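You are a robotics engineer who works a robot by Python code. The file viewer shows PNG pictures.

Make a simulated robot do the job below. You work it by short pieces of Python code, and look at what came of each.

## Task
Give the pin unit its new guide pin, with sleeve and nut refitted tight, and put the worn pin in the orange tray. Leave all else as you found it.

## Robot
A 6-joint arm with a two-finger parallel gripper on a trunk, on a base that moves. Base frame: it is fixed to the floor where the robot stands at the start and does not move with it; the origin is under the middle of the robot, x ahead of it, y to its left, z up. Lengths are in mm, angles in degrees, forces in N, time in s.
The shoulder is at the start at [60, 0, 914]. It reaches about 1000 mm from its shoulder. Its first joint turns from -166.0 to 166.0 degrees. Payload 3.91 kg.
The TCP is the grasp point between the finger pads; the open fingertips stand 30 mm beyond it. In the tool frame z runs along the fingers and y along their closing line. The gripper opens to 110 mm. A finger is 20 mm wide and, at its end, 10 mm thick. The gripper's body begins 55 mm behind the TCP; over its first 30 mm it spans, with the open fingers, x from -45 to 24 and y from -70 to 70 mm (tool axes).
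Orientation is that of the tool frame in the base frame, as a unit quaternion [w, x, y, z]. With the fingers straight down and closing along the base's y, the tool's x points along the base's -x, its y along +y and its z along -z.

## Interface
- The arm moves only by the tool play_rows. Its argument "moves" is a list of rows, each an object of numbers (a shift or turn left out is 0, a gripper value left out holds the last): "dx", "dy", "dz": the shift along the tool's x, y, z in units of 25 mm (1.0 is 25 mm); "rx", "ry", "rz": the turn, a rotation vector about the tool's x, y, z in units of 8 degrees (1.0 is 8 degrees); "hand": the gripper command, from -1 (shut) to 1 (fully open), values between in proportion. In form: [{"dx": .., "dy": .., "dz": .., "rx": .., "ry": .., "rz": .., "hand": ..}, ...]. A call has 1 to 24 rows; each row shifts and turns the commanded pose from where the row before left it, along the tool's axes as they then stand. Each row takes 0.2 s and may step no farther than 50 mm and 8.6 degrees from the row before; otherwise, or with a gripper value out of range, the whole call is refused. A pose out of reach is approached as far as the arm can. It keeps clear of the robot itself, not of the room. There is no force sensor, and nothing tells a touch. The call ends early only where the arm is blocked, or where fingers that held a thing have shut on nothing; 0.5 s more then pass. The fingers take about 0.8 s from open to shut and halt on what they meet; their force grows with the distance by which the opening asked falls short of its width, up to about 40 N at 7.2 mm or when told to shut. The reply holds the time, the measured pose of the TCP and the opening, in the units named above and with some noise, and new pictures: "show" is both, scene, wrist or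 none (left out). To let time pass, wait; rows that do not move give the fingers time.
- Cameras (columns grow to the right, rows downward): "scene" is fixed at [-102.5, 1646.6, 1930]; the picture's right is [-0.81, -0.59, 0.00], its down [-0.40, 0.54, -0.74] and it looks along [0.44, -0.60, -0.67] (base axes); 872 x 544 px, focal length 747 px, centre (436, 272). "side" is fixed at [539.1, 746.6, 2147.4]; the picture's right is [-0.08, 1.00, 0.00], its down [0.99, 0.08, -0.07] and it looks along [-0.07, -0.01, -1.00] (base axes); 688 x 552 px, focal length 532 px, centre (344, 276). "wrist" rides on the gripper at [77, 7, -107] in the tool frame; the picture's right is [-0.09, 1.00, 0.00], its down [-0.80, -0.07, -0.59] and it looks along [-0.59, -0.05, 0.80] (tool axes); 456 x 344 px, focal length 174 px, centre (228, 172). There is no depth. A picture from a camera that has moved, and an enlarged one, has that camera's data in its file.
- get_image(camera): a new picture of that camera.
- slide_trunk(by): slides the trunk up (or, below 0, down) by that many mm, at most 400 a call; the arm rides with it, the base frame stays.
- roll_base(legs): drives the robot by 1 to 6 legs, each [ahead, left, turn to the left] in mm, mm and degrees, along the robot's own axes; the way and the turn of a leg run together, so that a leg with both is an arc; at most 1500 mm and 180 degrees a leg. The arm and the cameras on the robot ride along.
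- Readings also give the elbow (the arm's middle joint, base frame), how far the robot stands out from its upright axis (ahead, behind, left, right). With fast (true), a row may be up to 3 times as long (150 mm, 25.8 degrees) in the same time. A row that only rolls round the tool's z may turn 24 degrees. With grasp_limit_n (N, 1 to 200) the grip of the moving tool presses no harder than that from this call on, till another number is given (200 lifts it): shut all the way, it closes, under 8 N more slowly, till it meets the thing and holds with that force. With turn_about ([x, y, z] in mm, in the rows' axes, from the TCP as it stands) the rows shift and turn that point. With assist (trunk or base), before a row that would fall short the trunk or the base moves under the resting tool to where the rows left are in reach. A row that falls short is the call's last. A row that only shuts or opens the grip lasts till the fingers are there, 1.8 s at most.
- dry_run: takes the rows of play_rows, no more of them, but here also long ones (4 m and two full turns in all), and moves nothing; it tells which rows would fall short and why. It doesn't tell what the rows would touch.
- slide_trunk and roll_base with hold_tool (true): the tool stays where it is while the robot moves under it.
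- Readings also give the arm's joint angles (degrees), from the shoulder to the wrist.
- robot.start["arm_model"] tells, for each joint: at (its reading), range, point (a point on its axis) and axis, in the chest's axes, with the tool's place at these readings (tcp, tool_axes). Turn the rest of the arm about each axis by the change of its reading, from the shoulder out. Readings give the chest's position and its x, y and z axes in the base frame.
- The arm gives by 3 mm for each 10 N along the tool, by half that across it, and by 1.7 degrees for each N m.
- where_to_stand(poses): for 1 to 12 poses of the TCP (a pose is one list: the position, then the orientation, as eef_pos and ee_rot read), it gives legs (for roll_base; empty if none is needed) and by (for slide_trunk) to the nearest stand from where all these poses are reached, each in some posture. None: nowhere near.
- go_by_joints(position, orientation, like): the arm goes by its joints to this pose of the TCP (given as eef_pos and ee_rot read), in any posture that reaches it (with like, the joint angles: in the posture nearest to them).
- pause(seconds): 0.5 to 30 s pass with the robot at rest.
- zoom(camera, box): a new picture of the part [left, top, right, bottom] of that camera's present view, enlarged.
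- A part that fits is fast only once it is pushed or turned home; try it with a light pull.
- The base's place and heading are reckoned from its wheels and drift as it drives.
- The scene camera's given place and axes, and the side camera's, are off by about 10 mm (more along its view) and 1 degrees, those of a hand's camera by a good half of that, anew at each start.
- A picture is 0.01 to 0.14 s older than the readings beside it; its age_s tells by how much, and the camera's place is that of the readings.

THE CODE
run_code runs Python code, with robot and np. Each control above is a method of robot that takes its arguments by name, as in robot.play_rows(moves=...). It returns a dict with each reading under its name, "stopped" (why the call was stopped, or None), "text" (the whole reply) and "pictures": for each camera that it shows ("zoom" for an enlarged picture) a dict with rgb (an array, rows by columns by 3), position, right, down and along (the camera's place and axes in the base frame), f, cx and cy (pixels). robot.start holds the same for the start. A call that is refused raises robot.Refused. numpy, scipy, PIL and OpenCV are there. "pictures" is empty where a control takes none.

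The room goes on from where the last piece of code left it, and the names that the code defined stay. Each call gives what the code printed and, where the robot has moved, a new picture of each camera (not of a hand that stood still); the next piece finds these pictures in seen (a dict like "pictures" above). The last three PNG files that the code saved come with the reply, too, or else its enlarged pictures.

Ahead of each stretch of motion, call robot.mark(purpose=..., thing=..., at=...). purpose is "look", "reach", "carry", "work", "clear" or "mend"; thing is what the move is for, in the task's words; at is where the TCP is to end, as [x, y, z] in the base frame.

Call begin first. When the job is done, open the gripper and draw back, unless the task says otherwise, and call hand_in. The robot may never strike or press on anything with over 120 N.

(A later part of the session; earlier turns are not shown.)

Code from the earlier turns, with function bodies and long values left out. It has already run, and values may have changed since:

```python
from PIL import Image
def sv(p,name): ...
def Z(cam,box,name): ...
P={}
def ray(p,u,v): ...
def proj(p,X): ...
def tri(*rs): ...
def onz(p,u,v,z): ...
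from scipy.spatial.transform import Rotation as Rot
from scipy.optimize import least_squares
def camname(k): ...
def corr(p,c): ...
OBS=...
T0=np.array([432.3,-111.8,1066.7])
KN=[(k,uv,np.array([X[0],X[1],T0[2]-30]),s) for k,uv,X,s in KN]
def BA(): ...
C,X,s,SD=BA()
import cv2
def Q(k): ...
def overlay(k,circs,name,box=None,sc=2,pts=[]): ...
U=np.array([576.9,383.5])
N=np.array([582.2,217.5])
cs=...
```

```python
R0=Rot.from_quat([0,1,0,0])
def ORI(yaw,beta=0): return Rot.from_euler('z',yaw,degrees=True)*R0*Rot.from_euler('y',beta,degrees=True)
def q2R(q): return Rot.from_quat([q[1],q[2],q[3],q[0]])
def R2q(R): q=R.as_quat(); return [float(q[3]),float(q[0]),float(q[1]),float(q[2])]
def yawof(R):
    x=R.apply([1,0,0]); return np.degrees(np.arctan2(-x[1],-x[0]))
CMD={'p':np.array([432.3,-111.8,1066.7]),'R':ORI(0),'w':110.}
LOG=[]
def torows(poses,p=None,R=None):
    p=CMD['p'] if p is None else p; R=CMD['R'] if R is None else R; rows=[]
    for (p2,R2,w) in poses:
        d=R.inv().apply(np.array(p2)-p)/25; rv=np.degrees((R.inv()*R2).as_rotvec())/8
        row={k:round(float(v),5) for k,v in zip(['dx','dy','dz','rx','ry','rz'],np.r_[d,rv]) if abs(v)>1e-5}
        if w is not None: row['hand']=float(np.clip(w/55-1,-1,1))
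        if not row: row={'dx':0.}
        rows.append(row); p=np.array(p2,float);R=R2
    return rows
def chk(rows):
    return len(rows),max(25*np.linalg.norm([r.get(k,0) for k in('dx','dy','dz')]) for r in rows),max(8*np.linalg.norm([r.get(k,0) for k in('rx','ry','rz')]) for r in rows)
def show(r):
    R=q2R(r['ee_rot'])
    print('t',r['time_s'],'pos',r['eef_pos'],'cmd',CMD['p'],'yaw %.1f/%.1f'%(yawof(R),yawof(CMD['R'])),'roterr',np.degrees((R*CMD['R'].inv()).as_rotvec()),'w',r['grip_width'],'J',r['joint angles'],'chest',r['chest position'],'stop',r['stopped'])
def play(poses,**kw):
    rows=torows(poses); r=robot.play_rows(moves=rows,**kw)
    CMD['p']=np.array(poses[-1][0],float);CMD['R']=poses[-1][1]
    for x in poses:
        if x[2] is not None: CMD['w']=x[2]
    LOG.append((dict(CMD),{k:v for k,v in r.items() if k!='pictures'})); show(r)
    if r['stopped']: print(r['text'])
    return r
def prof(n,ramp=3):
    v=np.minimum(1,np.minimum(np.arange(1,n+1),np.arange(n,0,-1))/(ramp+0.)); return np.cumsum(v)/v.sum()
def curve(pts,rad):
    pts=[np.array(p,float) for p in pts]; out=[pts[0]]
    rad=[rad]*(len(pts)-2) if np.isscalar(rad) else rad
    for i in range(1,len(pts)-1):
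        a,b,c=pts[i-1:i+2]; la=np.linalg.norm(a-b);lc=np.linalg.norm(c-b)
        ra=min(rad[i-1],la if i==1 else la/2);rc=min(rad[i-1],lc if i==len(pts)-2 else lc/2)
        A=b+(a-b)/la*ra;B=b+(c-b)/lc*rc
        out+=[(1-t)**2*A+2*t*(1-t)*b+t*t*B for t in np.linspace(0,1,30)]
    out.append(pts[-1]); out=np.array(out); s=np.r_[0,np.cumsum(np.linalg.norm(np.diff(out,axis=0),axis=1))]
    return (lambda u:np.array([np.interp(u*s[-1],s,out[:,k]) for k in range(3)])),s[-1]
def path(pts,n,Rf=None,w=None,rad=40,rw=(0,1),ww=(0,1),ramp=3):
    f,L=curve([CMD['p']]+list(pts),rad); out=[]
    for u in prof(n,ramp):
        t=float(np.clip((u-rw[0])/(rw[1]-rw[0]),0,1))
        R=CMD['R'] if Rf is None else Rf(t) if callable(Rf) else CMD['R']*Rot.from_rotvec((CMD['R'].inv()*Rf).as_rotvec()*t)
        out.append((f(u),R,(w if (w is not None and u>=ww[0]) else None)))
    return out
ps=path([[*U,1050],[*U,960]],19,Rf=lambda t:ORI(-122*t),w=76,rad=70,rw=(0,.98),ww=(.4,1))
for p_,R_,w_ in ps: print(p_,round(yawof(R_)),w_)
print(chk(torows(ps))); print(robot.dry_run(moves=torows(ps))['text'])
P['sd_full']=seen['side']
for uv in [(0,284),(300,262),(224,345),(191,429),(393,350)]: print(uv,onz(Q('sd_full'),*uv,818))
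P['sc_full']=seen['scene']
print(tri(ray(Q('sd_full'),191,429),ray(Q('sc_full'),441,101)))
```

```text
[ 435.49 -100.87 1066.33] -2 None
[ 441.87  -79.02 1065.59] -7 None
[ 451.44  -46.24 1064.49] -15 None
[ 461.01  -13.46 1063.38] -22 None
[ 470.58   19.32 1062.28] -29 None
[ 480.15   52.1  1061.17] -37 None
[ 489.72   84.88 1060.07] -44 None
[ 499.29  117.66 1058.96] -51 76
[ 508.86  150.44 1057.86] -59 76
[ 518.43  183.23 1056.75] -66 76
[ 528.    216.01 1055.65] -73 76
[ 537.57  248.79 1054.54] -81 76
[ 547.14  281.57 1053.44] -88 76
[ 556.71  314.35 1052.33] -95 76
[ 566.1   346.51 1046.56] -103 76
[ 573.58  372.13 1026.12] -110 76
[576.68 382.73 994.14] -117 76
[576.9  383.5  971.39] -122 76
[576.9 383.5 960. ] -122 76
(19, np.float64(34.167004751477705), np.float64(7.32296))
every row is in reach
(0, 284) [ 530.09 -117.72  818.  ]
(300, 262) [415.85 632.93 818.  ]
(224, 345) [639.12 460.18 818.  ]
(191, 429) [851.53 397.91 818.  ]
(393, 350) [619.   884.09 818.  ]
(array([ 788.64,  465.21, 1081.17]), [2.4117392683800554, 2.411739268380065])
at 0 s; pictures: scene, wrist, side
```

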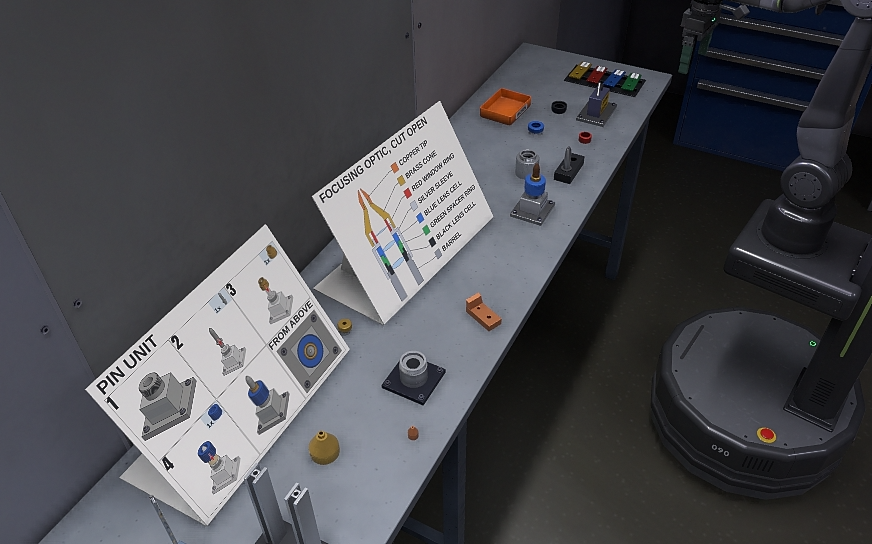

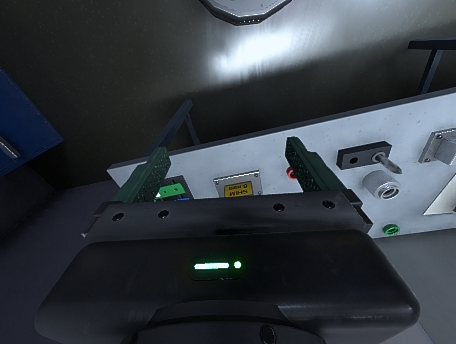

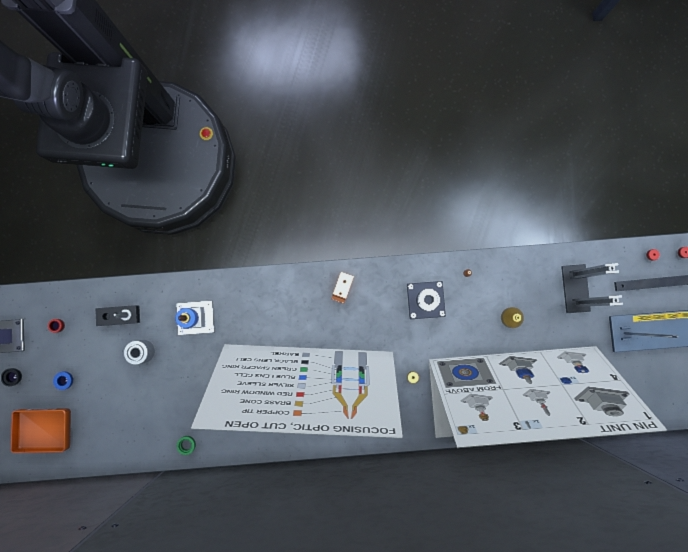

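```python
robot.mark(purpose='reach',thing='nut',at=[577,383.5,914])
r=play(ps)
def shots(tag,scbox=[470,110,610,215],wbox=[148,80,308,200],sdbox=None):
    P['sc_'+tag]=Z('scene',scbox,'a.png'); P['w_'+tag]=Z('wrist',wbox,'b.png')
    if sdbox: P['sd_'+tag]=Z('side',sdbox,'c.png')
    RD[tag]=LOG[-1]
RD={}
shots('1',wbox=[128,50,328,200],sdbox=[100,260,240,372])
print({a:v for a,v in P['w_1'].items() if a!='rgb'})
```

```text
t 5.0 pos [576.9, 382.8, 959.4] cmd [576.9 383.5 960. ] yaw -122.0/-122.0 roterr [-0.1  -0.06 -0.  ] w 75.9 J [-42.3, 47.4, 0.0, 46.7, -0.1, 85.8, 164.3] chest [0.3, 1.0, 913.1] stop None
{'position': array([ 622.9,  446.4, 1066. ]), 'right': array([ 0.8, -0.6,  0. ]), 'down': array([-0.49, -0.64,  0.6 ]), 'along': array([-0.36, -0.48, -0.8 ]), 'f': 396.4, 'cx': 228.0, 'cy': 279.2, 'age_s': 0.042}
at 5 s; pictures: scene, wrist, side, a.png, b.png, c.png
```

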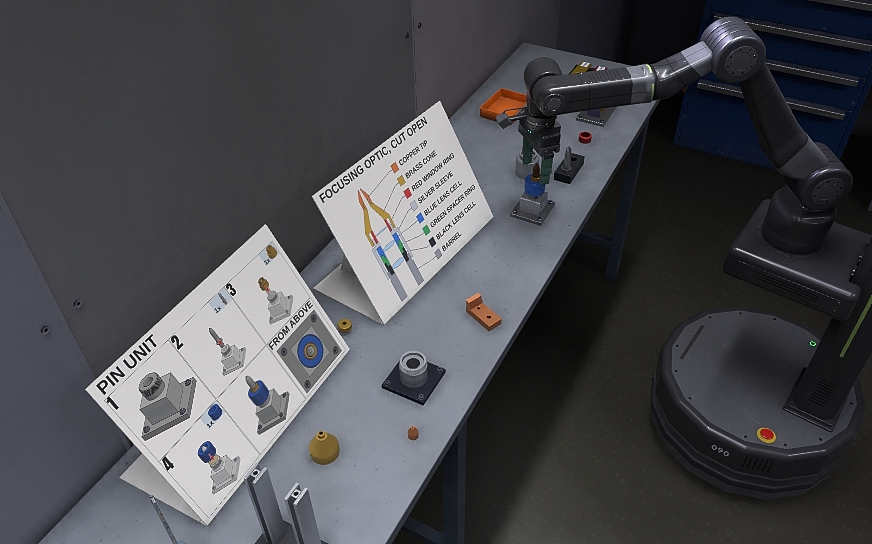

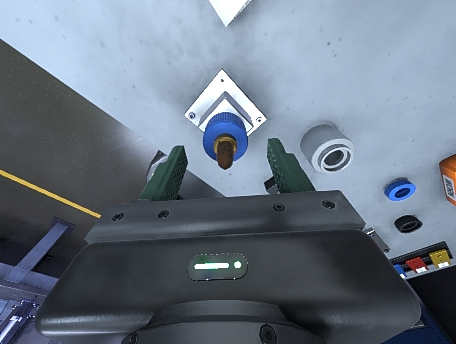

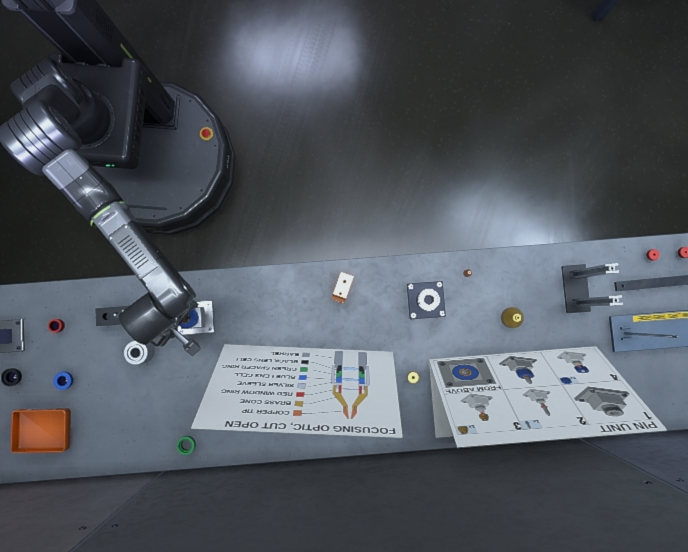

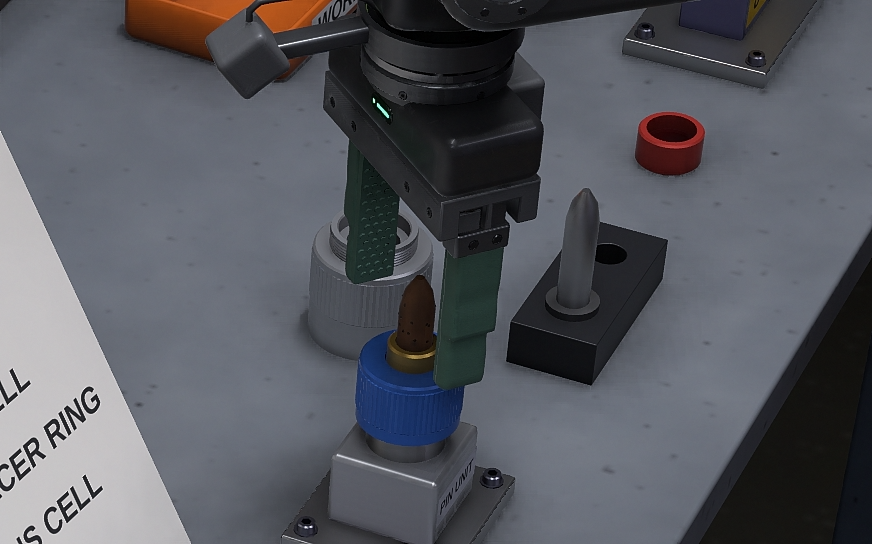

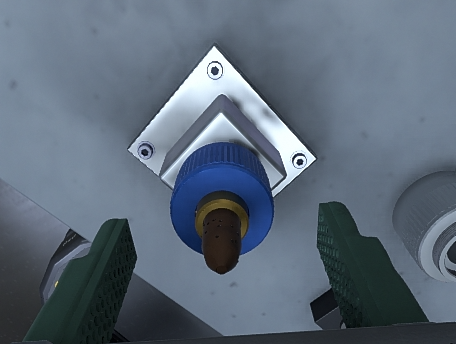

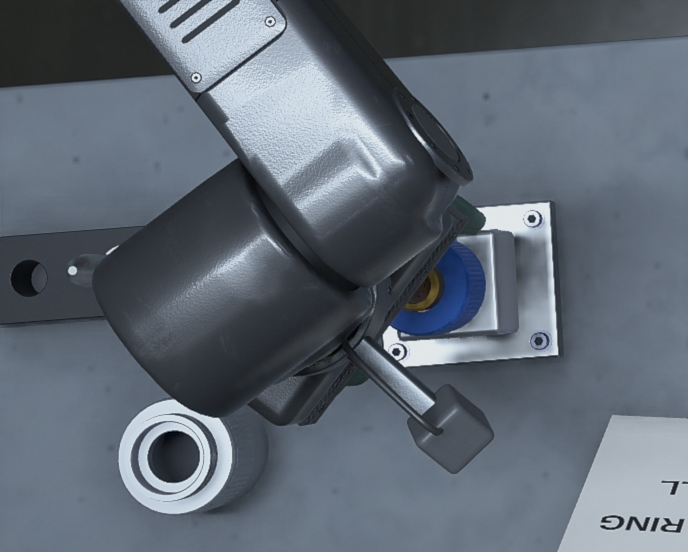

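```python
def big(p,name,sc=2,box=None):
    im=p['rgb'].astype('uint8')
    if box: im=im[box[1]:box[3],box[0]:box[2]]
    im=(255*(im/255.)**0.7).astype('uint8')
    Image.fromarray(cv2.resize(im,None,fx=sc,fy=sc,interpolation=cv2.INTER_CUBIC)).save(name)
P['w_1a']=Z('wrist',[158,68,298,174],'a.png');big(P['w_1a'],'a.png',2)
P['w_1b']=Z('wrist',[100,100,350,240],'b.png');big(P['w_1b'],'b.png',2)
big(P['sc_1'],'c.png',3,[300,70,560,400])
```

```text
at 5 s; pictures: a.png, b.png, c.png
```

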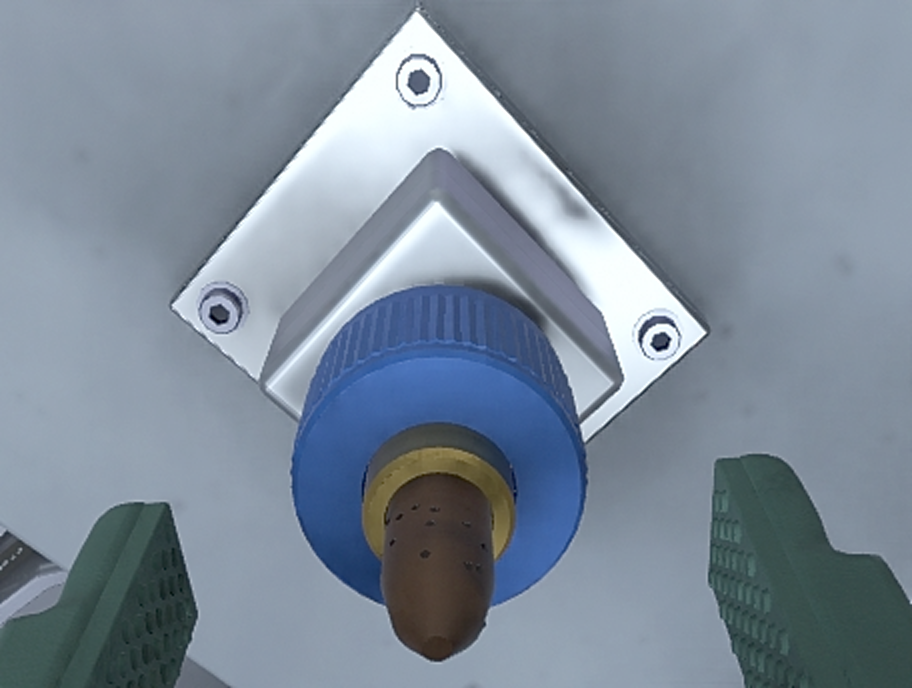

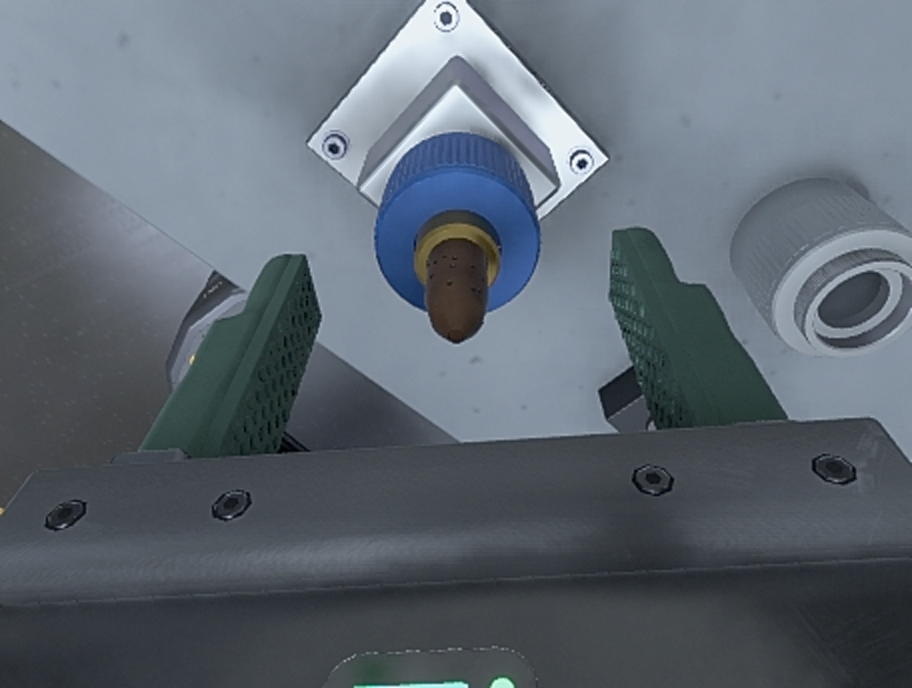

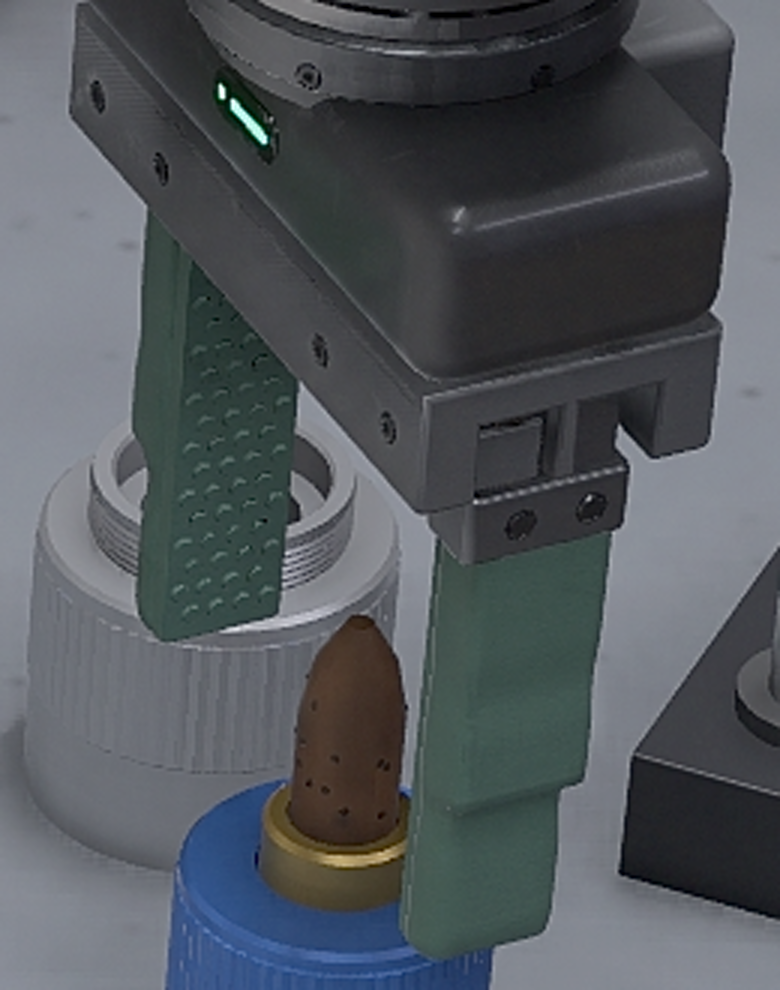

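```python
big(P['sc_g0'],'a.png',3,[290,110,570,460])
```

```text
at 5 s; pictures: a.png
```

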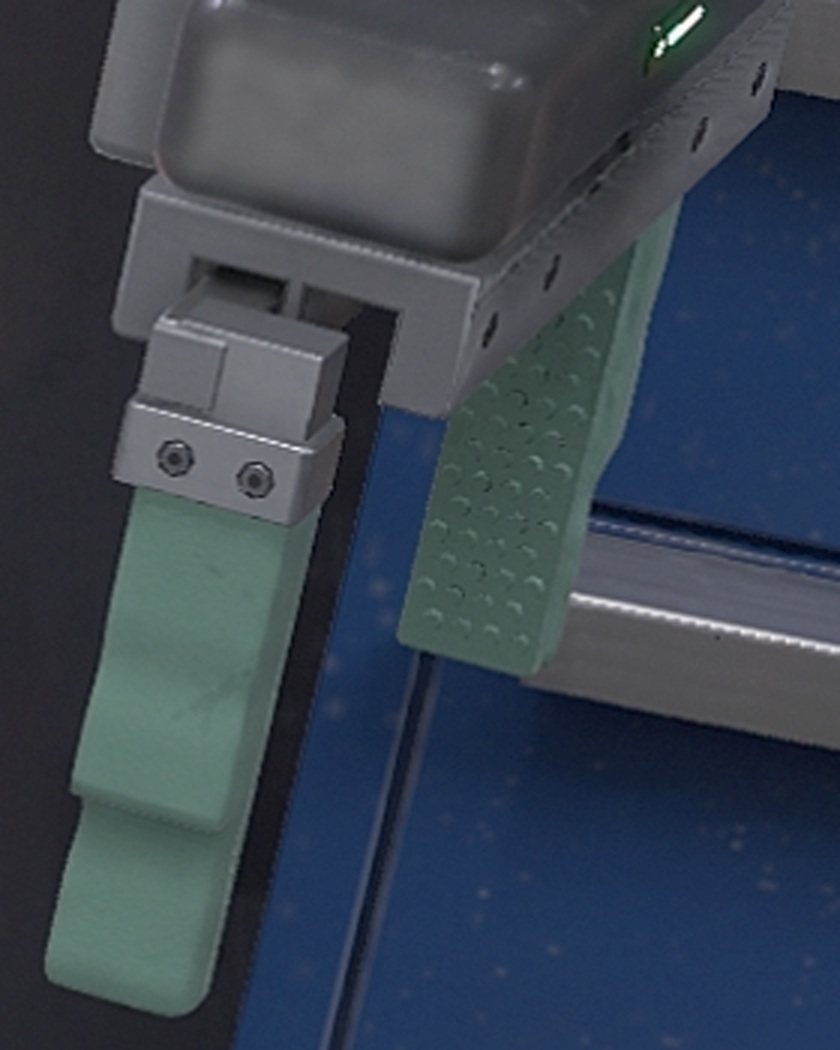

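```python
RD['0']=({'p':np.array([432.3,-111.8,1066.7]),'R':ORI(0),'w':110.},{k:v for k,v in robot.start.items() if k!='pictures'})
SHOT={'w0a':'0','w0b':'0','sc_g0':'0','sc_1':'1','w_1':'1','w_1a':'1','w_1b':'1','sd_1':'1'}
# nominal wrist mount
p=P['w_1']; Rw=Rot.from_matrix(np.array([p['right'],p['down'],p['along']]).T); RM=ORI(-122).inv()*Rw; PM=np.array([77,7,-107.])
print(RM.as_matrix().T)
def up(uv,sc,off=(0,0)): return (uv[0]/sc+off[0],uv[1]/sc+off[1])
OBS['s2']['w_1a']=up((419,81),2);OBS['s1']['w_1a']=up((219,312),2);OBS['s4']['w_1a']=up((660,341),2);OBS['otip']['w_1a']=up((438,648),2)
TO=[] # key, kind, sx, sy, uv, sigma
def addT(k,sc,off,lst):
    for kind,a,b,uv in lst: TO.append((k,kind,a,b,up(uv,sc,off),1.5 if kind=='t' else .8))
addT('w_1b',2,(0,0),[('gb',1,-1,(65,514)),('ga',1,-1,(231,504)),('ga',1,1,(653,479)),('gb',1,1,(833,468))])
addT('w_1a',2,(0,0),[('t',1,-1,(166,503)),('t',-1,-1,(197,612)),('t',1,1,(715,460)),('t',-1,1,(709,578))])
addT('sc_1',3,(300,70),[('gb',1,1,(97,95)),('ga',1,1,(161,168)),('ga',1,-1,(320,349)),('gb',1,-1,(387,427)),('f',1,-1,(520,524)),('f',-1,-1,(591,508)),('t',1,1,(163,641)),('t',-1,1,(278,615))])
addT('sc_g0',3,(290,110),[('gb',1,1,(490,330)),('ga',1,1,(553,272)),('ga',1,-1,(701,134)),('gb',1,-1,(759,78)),('f',1,1,(254,480)),('f',-1,1,(175,458)),('t',1,-1,(530,677)),('t',-1,-1,(398,641))])
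def tpt(G,kind,a,b,w):
    gx,ga,gb,gz,fc,fd,fz,tx,tz=G
    return {'ga':[gx*a,ga*b,gz],'gb':[gx*a,gb*b,gz],'f':[fc*a,b*(w/2+fd),fz],'t':[tx*a,b*w/2,tz]}[kind]
def wcam(p,tp,tR,c):
    q=dict(p); R=(tR*RM).as_matrix(); q['position']=tp+tR.apply(PM); q['right'],q['down'],q['along']=R.T
    return corr(q,c)
def BA2():
    global C,X,SD,G,TP
    names=list(OBS); tags=sorted(set(SHOT[k] for k in SHOT))
    X0=[X[n] if n in X else tri(*[ray(P[k],*uv) for k,uv in OBS[n].items()])[0] for n in names]
    used=set(k for n in names for k in OBS[n])|set(t[0] for t in TO)
    n0=27+6*len(tags)
    def unpack(x):
        C={'scene':x[0:6],'side':x[6:12],'wrist':x[12:18]};G=x[18:27];D=x[27:n0].reshape(-1,6)
        TP={t:(np.array(RD[t][1]['eef_pos'])+d[:3],Rot.from_rotvec(np.radians(d[3:]))*q2R(RD[t][1]['ee_rot'])) for t,d in zip(tags,D)}
        return C,G,D,TP,dict(zip(names,x[n0:].reshape(-1,3)))
    lab=[]
    def res(x):
        C,G,D,TP,X=unpack(x)
        Qs={k:(wcam(P[k],*TP[SHOT[k]],C['wrist']) if camname(k)=='wrist' else corr(P[k],C[camname(k)])) for k in used}
        r=[];lab.clear()
        for n in names:
            for k,uv in OBS[n].items(): r+=list((proj(Qs[k],X[n])-uv)/1.0); lab.extend([(n,k)]*2)
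        for k,kind,a,b,uv,s in TO:
            tp,tR=TP[SHOT[k]]; r+=list((proj(Qs[k],tp+tR.apply(tpt(G,kind,a,b,RD[SHOT[k]][1]['grip_width'])))-uv)/s); lab.extend([(k,kind,a,b)]*2)
        for c,s in (('scene',1),('side',1),('wrist',.55)): r+=list(C[c]/(s*np.array([7,7,12,.7,.7,.7])))
        for t,d in zip(tags,D): r+=list(d/np.array([.5,.5,.5,.1,.1,.1])/(2 if t=='0' else 1))
        r.append((G[8]-30)/.3)
        for g in (['s1','s2','s3','s4'],['b1','b2','b3','b4','bh'],['o1','o2','o3'],['h1','h2'],['r%d'%i for i in range(1,9)]):
            z=np.array([X[n][2] for n in g]); r+=list((z-z.mean())/.2)
        r+=list(((X['s1']+X['s4'])/2-X['otip'])[:2]/.3)+list(((X['s2']+X['s3'])/2-X['otip'])[:2]/.3)
        rr=np.array([np.hypot(*X['r%d'%i][:2]) for i in range(1,9)]); r+=list((rr-rr.mean())/2)
        return np.array(r)
    s=least_squares(res,np.r_[C['scene'],C['side'],C['wrist'],[24,28,54,-65,6,20,-48,10,30],np.zeros(6*len(tags)),np.ravel(X0)],x_scale='jac',loss='soft_l1',f_scale=2)
    C,G,D,TP,X=unpack(s.x); sd=np.sqrt(np.diag(np.linalg.inv(s.jac.T@s.jac)));SD=dict(zip(names,sd[n0:].reshape(-1,3)))
    print('cost',s.cost,C,'G',G);print(dict(zip(tags,D)))
    print([(lab[i],round(s.fun[i],1)) for i in range(len(lab)) if abs(s.fun[i])>1.8])
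    for n in ['s1','s2','s3','s4','otip','ntip','b1','b1t']: print(n,X[n],SD[n])
    print('centre',np.mean([X[n] for n in ['s1','s2','s3','s4']],axis=0))
def Q(k): return wcam(P[k],*TP[SHOT[k]],C['wrist']) if camname(k)=='wrist' else corr(P[k],C[camname(k)])
BA2()
tp,tR=TP['1'];print(tp,'tip in tool',tR.inv().apply(X['otip']-tp))
```

```text
[[-0.09  1.   -0.  ]
 [-0.8  -0.07 -0.6 ]
 [-0.59 -0.05  0.8 ]]
cost 23.246656600221282 {'scene': array([ 1.43, -6.99, 13.61, -0.47, -0.95,  0.24]), 'side': array([ -1.51,   0.44, -11.6 ,   0.08,   0.28,   0.18]), 'wrist': array([ 0.59,  1.53, -7.35,  0.5 ,  0.24, -0.22])} G [ 23.08  25.03  45.57 -63.05   5.44  16.47 -47.78   9.45  30.03]
{'0': array([-0.69,  0.29,  0.36,  0.08,  0.15, -0.04]), '1': array([-0.  ,  0.01, -0.12,  0.  , -0.02,  0.01])}
[(('bh', 'sc_new'), np.float64(-2.3))]
s1 [539.44 412.74 833.61] [0.56 0.61 0.78]
s2 [600.45 422.07 833.65] [0.58 0.62 0.78]
s3 [550.43 341.54 833.71] [0.53 0.59 0.78]
s4 [611.5  351.18 833.68] [0.57 0.6  0.79]
otip [575.5  381.88 954.71] [0.52 0.57 0.76]
ntip [580.96 216.51 908.98] [0.54 0.61 0.78]
b1 [555.8  237.42 842.68] [0.53 0.59 0.78]
b1t [555.68 237.53 819.56] [0.54 0.61 0.85]
centre [575.45 381.88 833.66]
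[576.9  382.81 959.28] tip in tool [-1.53 -0.7   4.57]
at 5 s; pictures: none, as the robot has not moved
```

```python
U=np.array([575.5,381.9]);N=np.array([581.0,216.5]);ZT=819.5
CMD['p']=np.array([576.9,382.8,959.4])
r=play(path([[*U,945],[*U,914]],5,rad=8,ramp=2))
P['w_2']=Z('wrist',[148,100,308,220],'b.png');RD['2']=LOG[-1]
r=play([(CMD['p'],CMD['R'],0)])
shots('3',wbox=[148,100,308,220])
```

```text
t 6.4 pos [573.8, 383.1, 914.3] cmd [575.5 381.9 914. ] yaw -122.0/-122.0 roterr [-0.1  -0.06 -0.  ] w 75.9 J [-42.6, 48.8, 0.0, 51.5, -0.2, 79.7, 164.6] chest [0.3, 1.1, 913.1] stop None
t 7.7 pos [576.1, 382.8, 914.5] cmd [575.5 381.9 914. ] yaw -122.0/-122.0 roterr [-0.2  -0.11 -0.  ] w 47.1 J [-42.5, 49.0, 0.0, 51.2, -0.2, 79.8, 164.5] chest [0.8, 0.8, 913.1] stop None
at 8 s; pictures: scene, wrist, side, a.png, b.png
```

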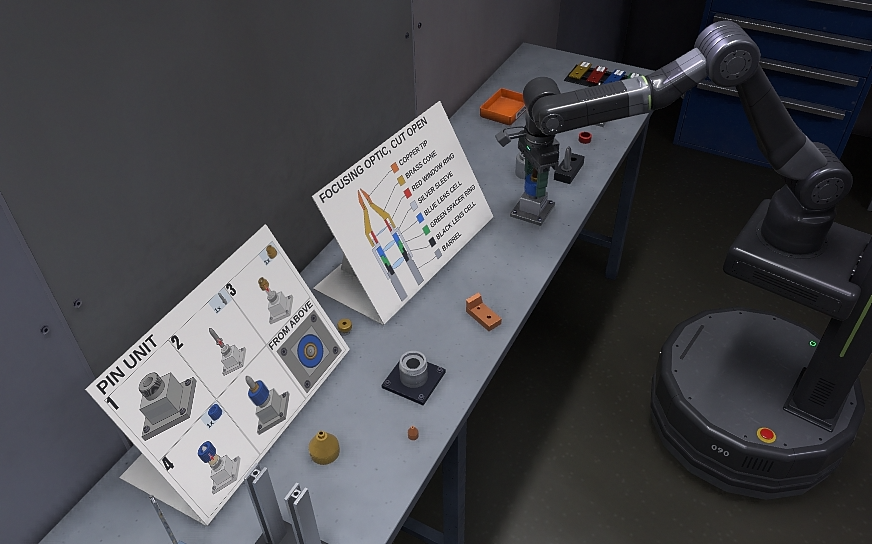

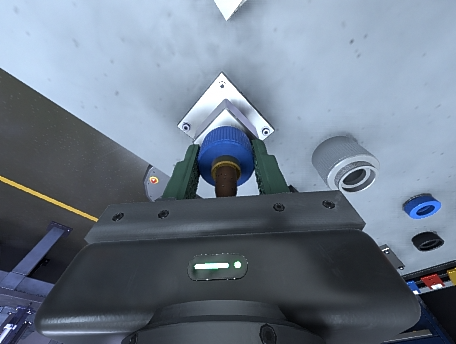

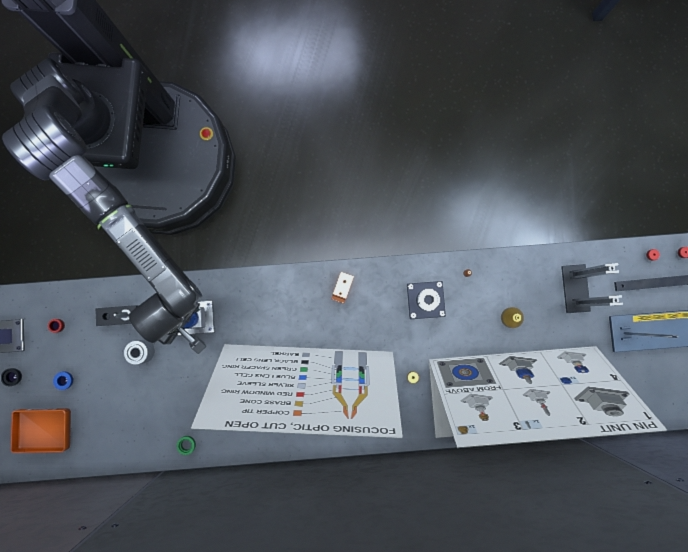

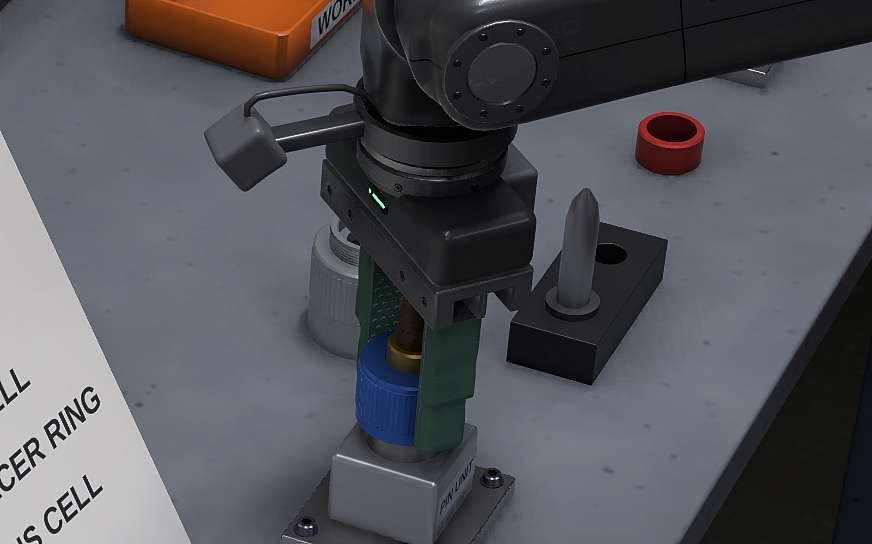

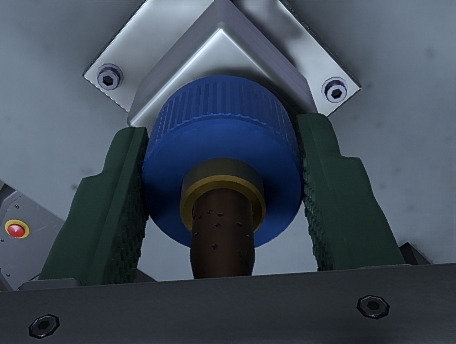

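```python
def camtcp(p):
    R=Rot.from_matrix(np.array([p['right'],p['down'],p['along']]).T)*RM.inv()
    return np.array(p['position'])-R.apply(PM),R
for k,t in (('w0a','0'),('w_1','1'),('w_2','2'),('w_3','3')):
    a,R=camtcp(P[k]);print(k,a,RD[t][1]['eef_pos'],RD[t][1]['ee_rot'],np.degrees((R*RD[t][0]['R'].inv()).as_rotvec()),RD[t][1]['robot x, y, heading'],RD[t][1]['chest position'],RD[t][1]['elbow'])
AM=robot.start['arm_model']
def FK(J):
    p=np.array(AM['tcp'],float);R=Rot.from_matrix(np.array(AM['tool_axes']).T)
    for i in range(6,-1,-1):
        ax=np.array(AM['axis'][i],float)
        if not ax.any(): continue
        Ri=Rot.from_rotvec(ax/np.linalg.norm(ax)*np.radians(J[i]-AM['at'][i]));o=np.array(AM['point'][i])
        p=o+Ri.apply(p-o);R=Ri*R
    return p+[0,0,913.3],R
for t in '0123': print(FK(RD[t][1]['joint angles'])[0])
big(P['w_2'],'a.png',2);big(P['w_3'],'b.png',2);big(P['sc_3'],'c.png',3,[300,160,560,480])
```

```text
w0a [ 430.8  -111.62 1068.54] [433.3, -111.8, 1065.7] [0.001, 0.0, 1.0, -0.001] [-0.1   0.05 -0.03] [-2.0, -1.6, 0.0] [-0.2, -0.2, 913.9] [85.5, -3.6, 1345.9]
w_1 [576.16 384.81 959.  ] [576.9, 382.8, 959.4] [0.001, 0.875, 0.485, 0.0] [-0. -0. -0.] [-2.0, -1.6, 0.0] [0.3, 1.0, 913.1] [269.6, 191.6, 1240.7]
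w_2 [572.25 384.35 913.93] [573.8, 383.1, 914.3] [0.001, 0.875, 0.485, 0.0] [0.03 0.08 0.03] [-2.0, -1.6, 0.0] [0.3, 1.1, 913.1] [274.4, 195.4, 1231.4]
w_3 [575.4  385.3  915.33] [576.1, 382.8, 914.5] [0.002, 0.875, 0.485, 0.0] [-0.02  0.02 -0.02] [-1.9, -1.6, 0.0] [0.8, 0.8, 913.1] [275.3, 196.5, 1234.3]
[ 431.37 -111.72 1067.01]
[576.04 381.53 961.02]
[572.35 382.18 916.17]
[573.99 382.17 915.76]
at 8 s; pictures: a.png, b.png, c.png
```

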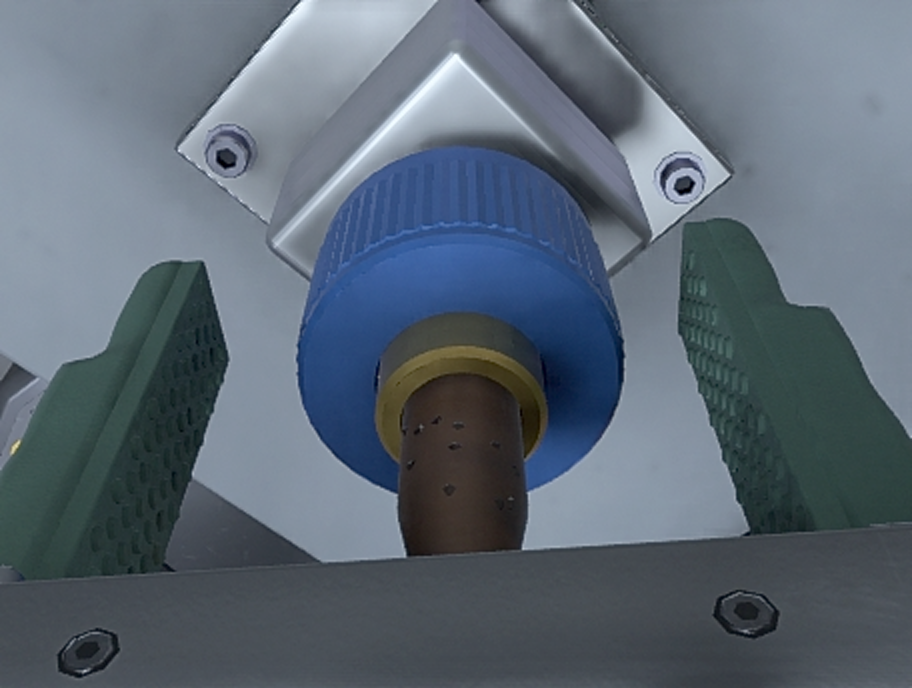

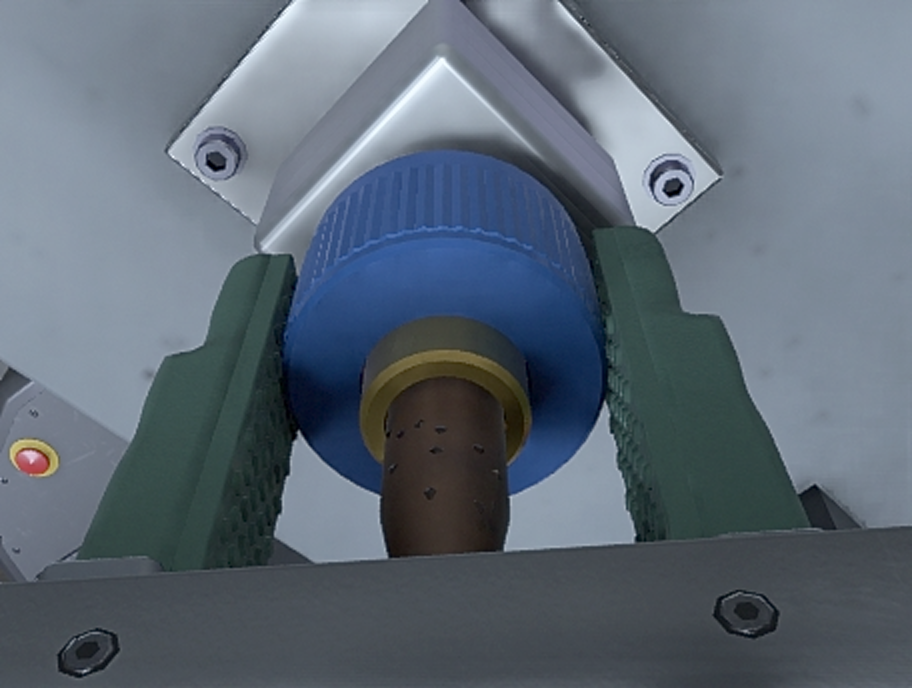

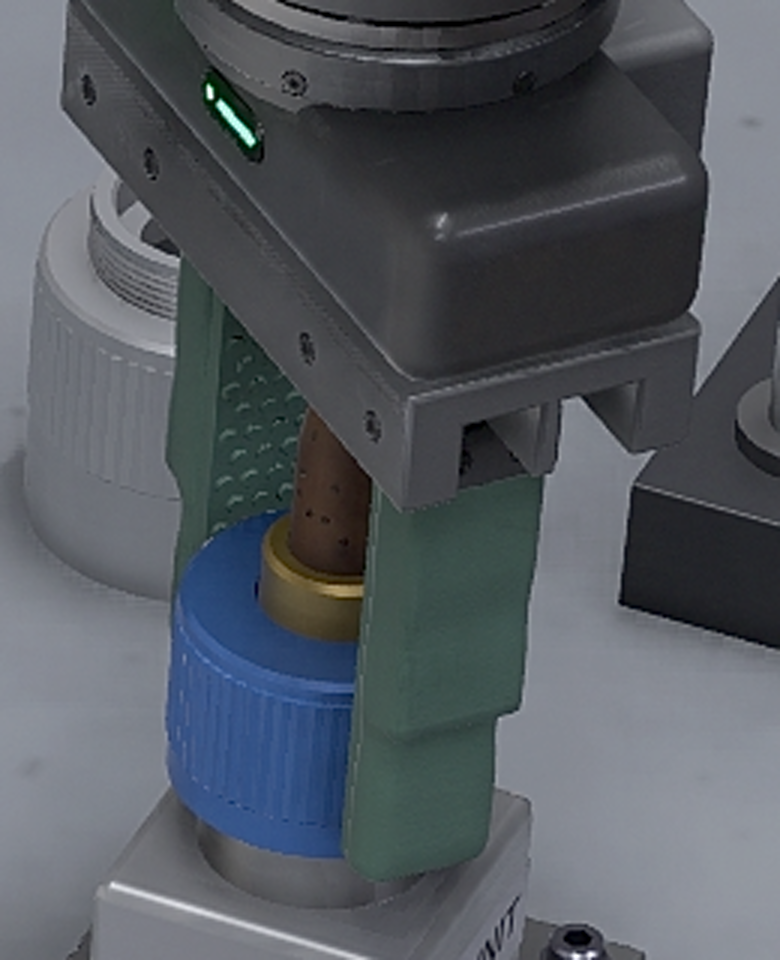

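```python
SHOT.update({'w_2':'2','w_3':'3','sc_3':'3'})
OBS['s1']['w_2']=up((225,157),2);OBS['s4']['w_2']=up((683,184),2)
OBS['s1']['w_3']=up((214,160),2);OBS['s4']['w_3']=up((673,186),2)
OBS['d1']={'w_1a':up((426,554),2),'w_2':up((449,490),2),'w_3':up((430,493),2)}
OBS['d2']={'w_1a':up((431,524),2),'w_2':up((455,447),2),'w_3':up((436,450),2)}
addT('sc_3',3,(300,160),[('gb',1,1,(88,90)),('ga',1,1,(151,163)),('ga',1,-1,(307,348)),('gb',1,-1,(373,427))])
addT('w_2',2,(0,0),[('ga',1,-1,(88,652)),('ga',1,1,(746,612)),('t',1,-1,(203,262)),('t',-1,-1,(229,357)),('t',1,1,(684,223)),('t',-1,1,(679,327))])
BA2()
for t in '123':
    tp,tR=TP[t];print(t,tp,'nut axis in tool',tR.inv().apply(np.r_[X['otip'][:2],897]-tp))
```

```text
cost 27.99593577833364 {'scene': array([ 0.75, -6.88, 14.19, -0.47, -0.94,  0.24]), 'side': array([ -1.27,   0.83, -11.23,   0.08,   0.27,   0.18]), 'wrist': array([ 0.64,  1.46, -7.04,  0.5 ,  0.2 , -0.2 ])} G [ 22.96  25.    45.58 -62.78   5.44  16.68 -47.65   9.41  30.03]
{'0': array([-0.6 ,  0.54,  0.31,  0.1 ,  0.17, -0.02]), '1': array([ 0.32,  0.19, -0.19,  0.  , -0.01,  0.01]), '2': array([-0.1 ,  0.1 ,  0.02, -0.02, -0.01, -0.  ]), '3': array([-0.26, -0.37,  0.07,  0.01, -0.01,  0.  ])}
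[(('bh', 'sc_new'), np.float64(-2.4))]
s1 [539.66 412.87 833.36] [0.4  0.43 0.65]
s2 [600.68 422.2  833.4 ] [0.43 0.46 0.66]
s3 [550.66 341.69 833.45] [0.4  0.46 0.66]
s4 [611.76 351.35 833.42] [0.4  0.44 0.67]
otip [575.74 382.03 954.42] [0.36 0.42 0.67]
ntip [581.17 216.65 908.7 ] [0.43 0.53 0.7 ]
b1 [556.01 237.56 842.42] [0.42 0.51 0.69]
b1t [555.89 237.67 819.31] [0.43 0.53 0.76]
centre [575.69 382.03 833.41]
1 [577.22 382.99 959.21] nut axis in tool [-1.55 -0.86 62.21]
2 [573.7  383.2  914.32] nut axis in tool [ 0.1   2.32 17.33]
3 [575.84 382.43 914.57] nut axis in tool [-0.36  0.06 17.57]
at 8 s; pictures: none, as the robot has not moved
```

```python
YAW=[-122.]
def twist(yaw1,target,w=None,step=23.,ramp=3):
    y0=YAW[0];n=2
    while np.max(np.diff(np.r_[0,prof(n,ramp)]))*abs(yaw1-y0)>step: n+=1
    p0=CMD['p'].copy()
    return [(p0+(np.array(target)-p0)*u,ORI(y0+(yaw1-y0)*u),w) for u in prof(n,ramp)]
CMD['p']=np.array([574.6,382.7,914.4]);U=np.array([575.7,382.0])
ps=twist(208,[*U,916.9]);print(chk(torows(ps)),robot.dry_run(moves=torows(ps))['text'])
robot.mark(purpose='work',thing='nut',at=[*U,917])
try:
    r=play(ps);YAW[0]=208.
    shots('4',wbox=[148,100,308,220])
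except robot.Refused as e: print('refused',e)
```

```text
(17, np.float64(0.1880947234772948), np.float64(22.0)) every row is in reach
t 11.5 pos [575.6, 382.6, 916.4] cmd [575.7 382.  916.9] yaw -151.6/-152.0 roterr [-0.14  0.08  0.38] w 47.1 J [-42.4, 48.9, 0.0, 51.1, -0.1, 80.0, -166.0] chest [0.6, 1.4, 913.1] stop None
at 11 s; pictures: scene, wrist, side, a.png, b.png
```

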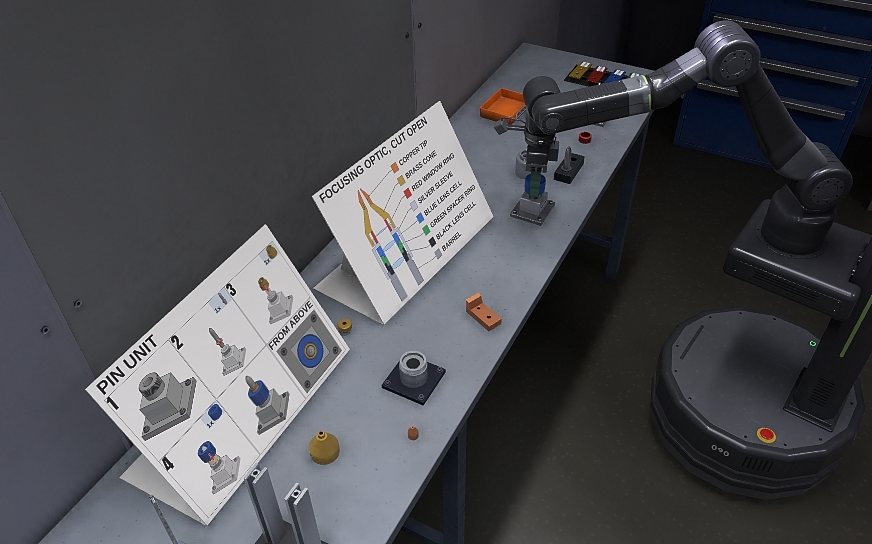

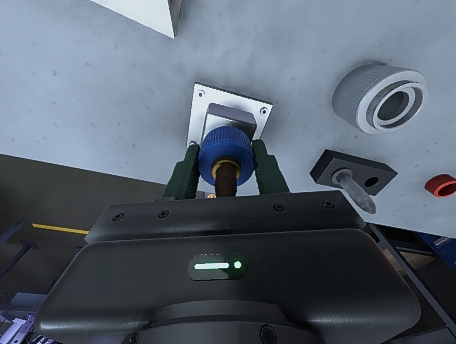

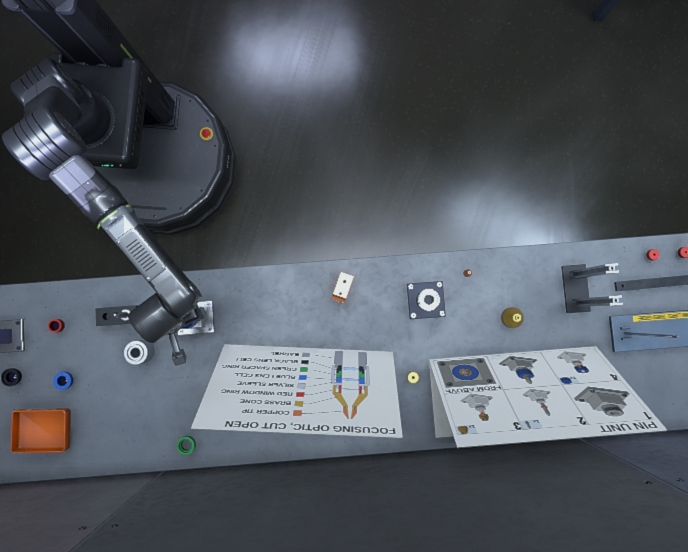

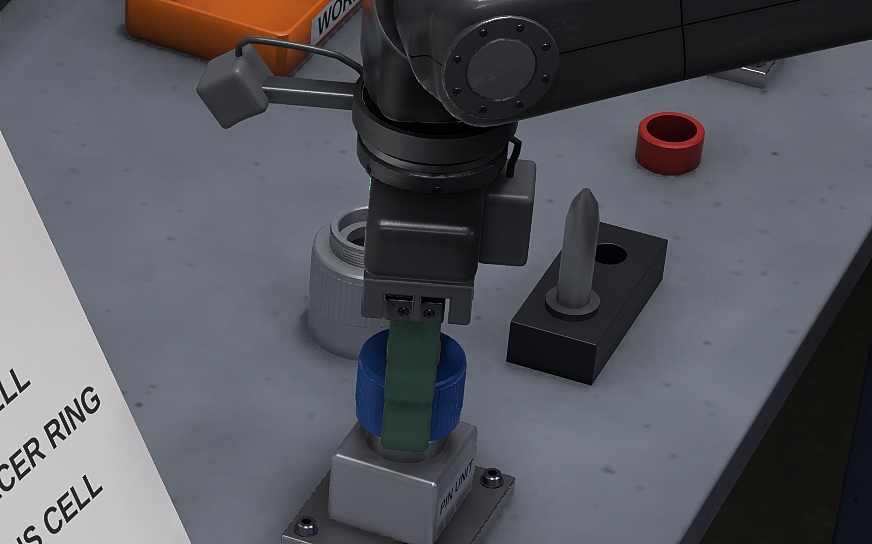

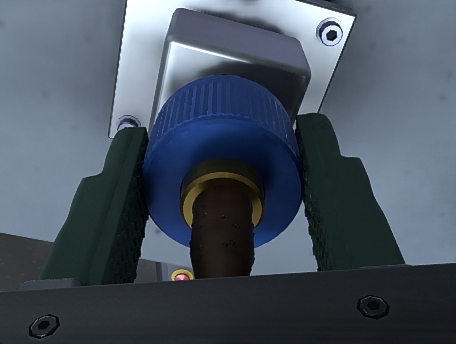

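```python
r=play(path([[*U,919.9]],2))
shots('5',wbox=[148,100,308,220])
def strip(keys,box,name,sc=3,g=.7):
    ims=[cv2.resize((255*(P[k]['rgb'][box[1]:box[3],box[0]:box[2]]/255.)**g).astype('uint8'),None,fx=sc,fy=sc,interpolation=cv2.INTER_CUBIC) for k in keys]
    Image.fromarray(np.hstack(ims)).save(name)
strip(['sc_3','sc_4','sc_5'],[340,310,485,480],'a.png');strip(['w_3','w_4','w_5'],[150,60,300,280],'b.png')
```

```text
t 12.0 pos [575.6, 382.6, 916.4] cmd [575.7 382.  919.9] yaw -151.6/-152.0 roterr [-0.14  0.08  0.38] w 47.1 J [-42.4, 48.8, 0.0, 51.2, 0.0, 80.0, -166.0] chest [1.7, 1.9, 913.2] stop None
at 12 s; pictures: scene, wrist, side, a.png, b.png
```

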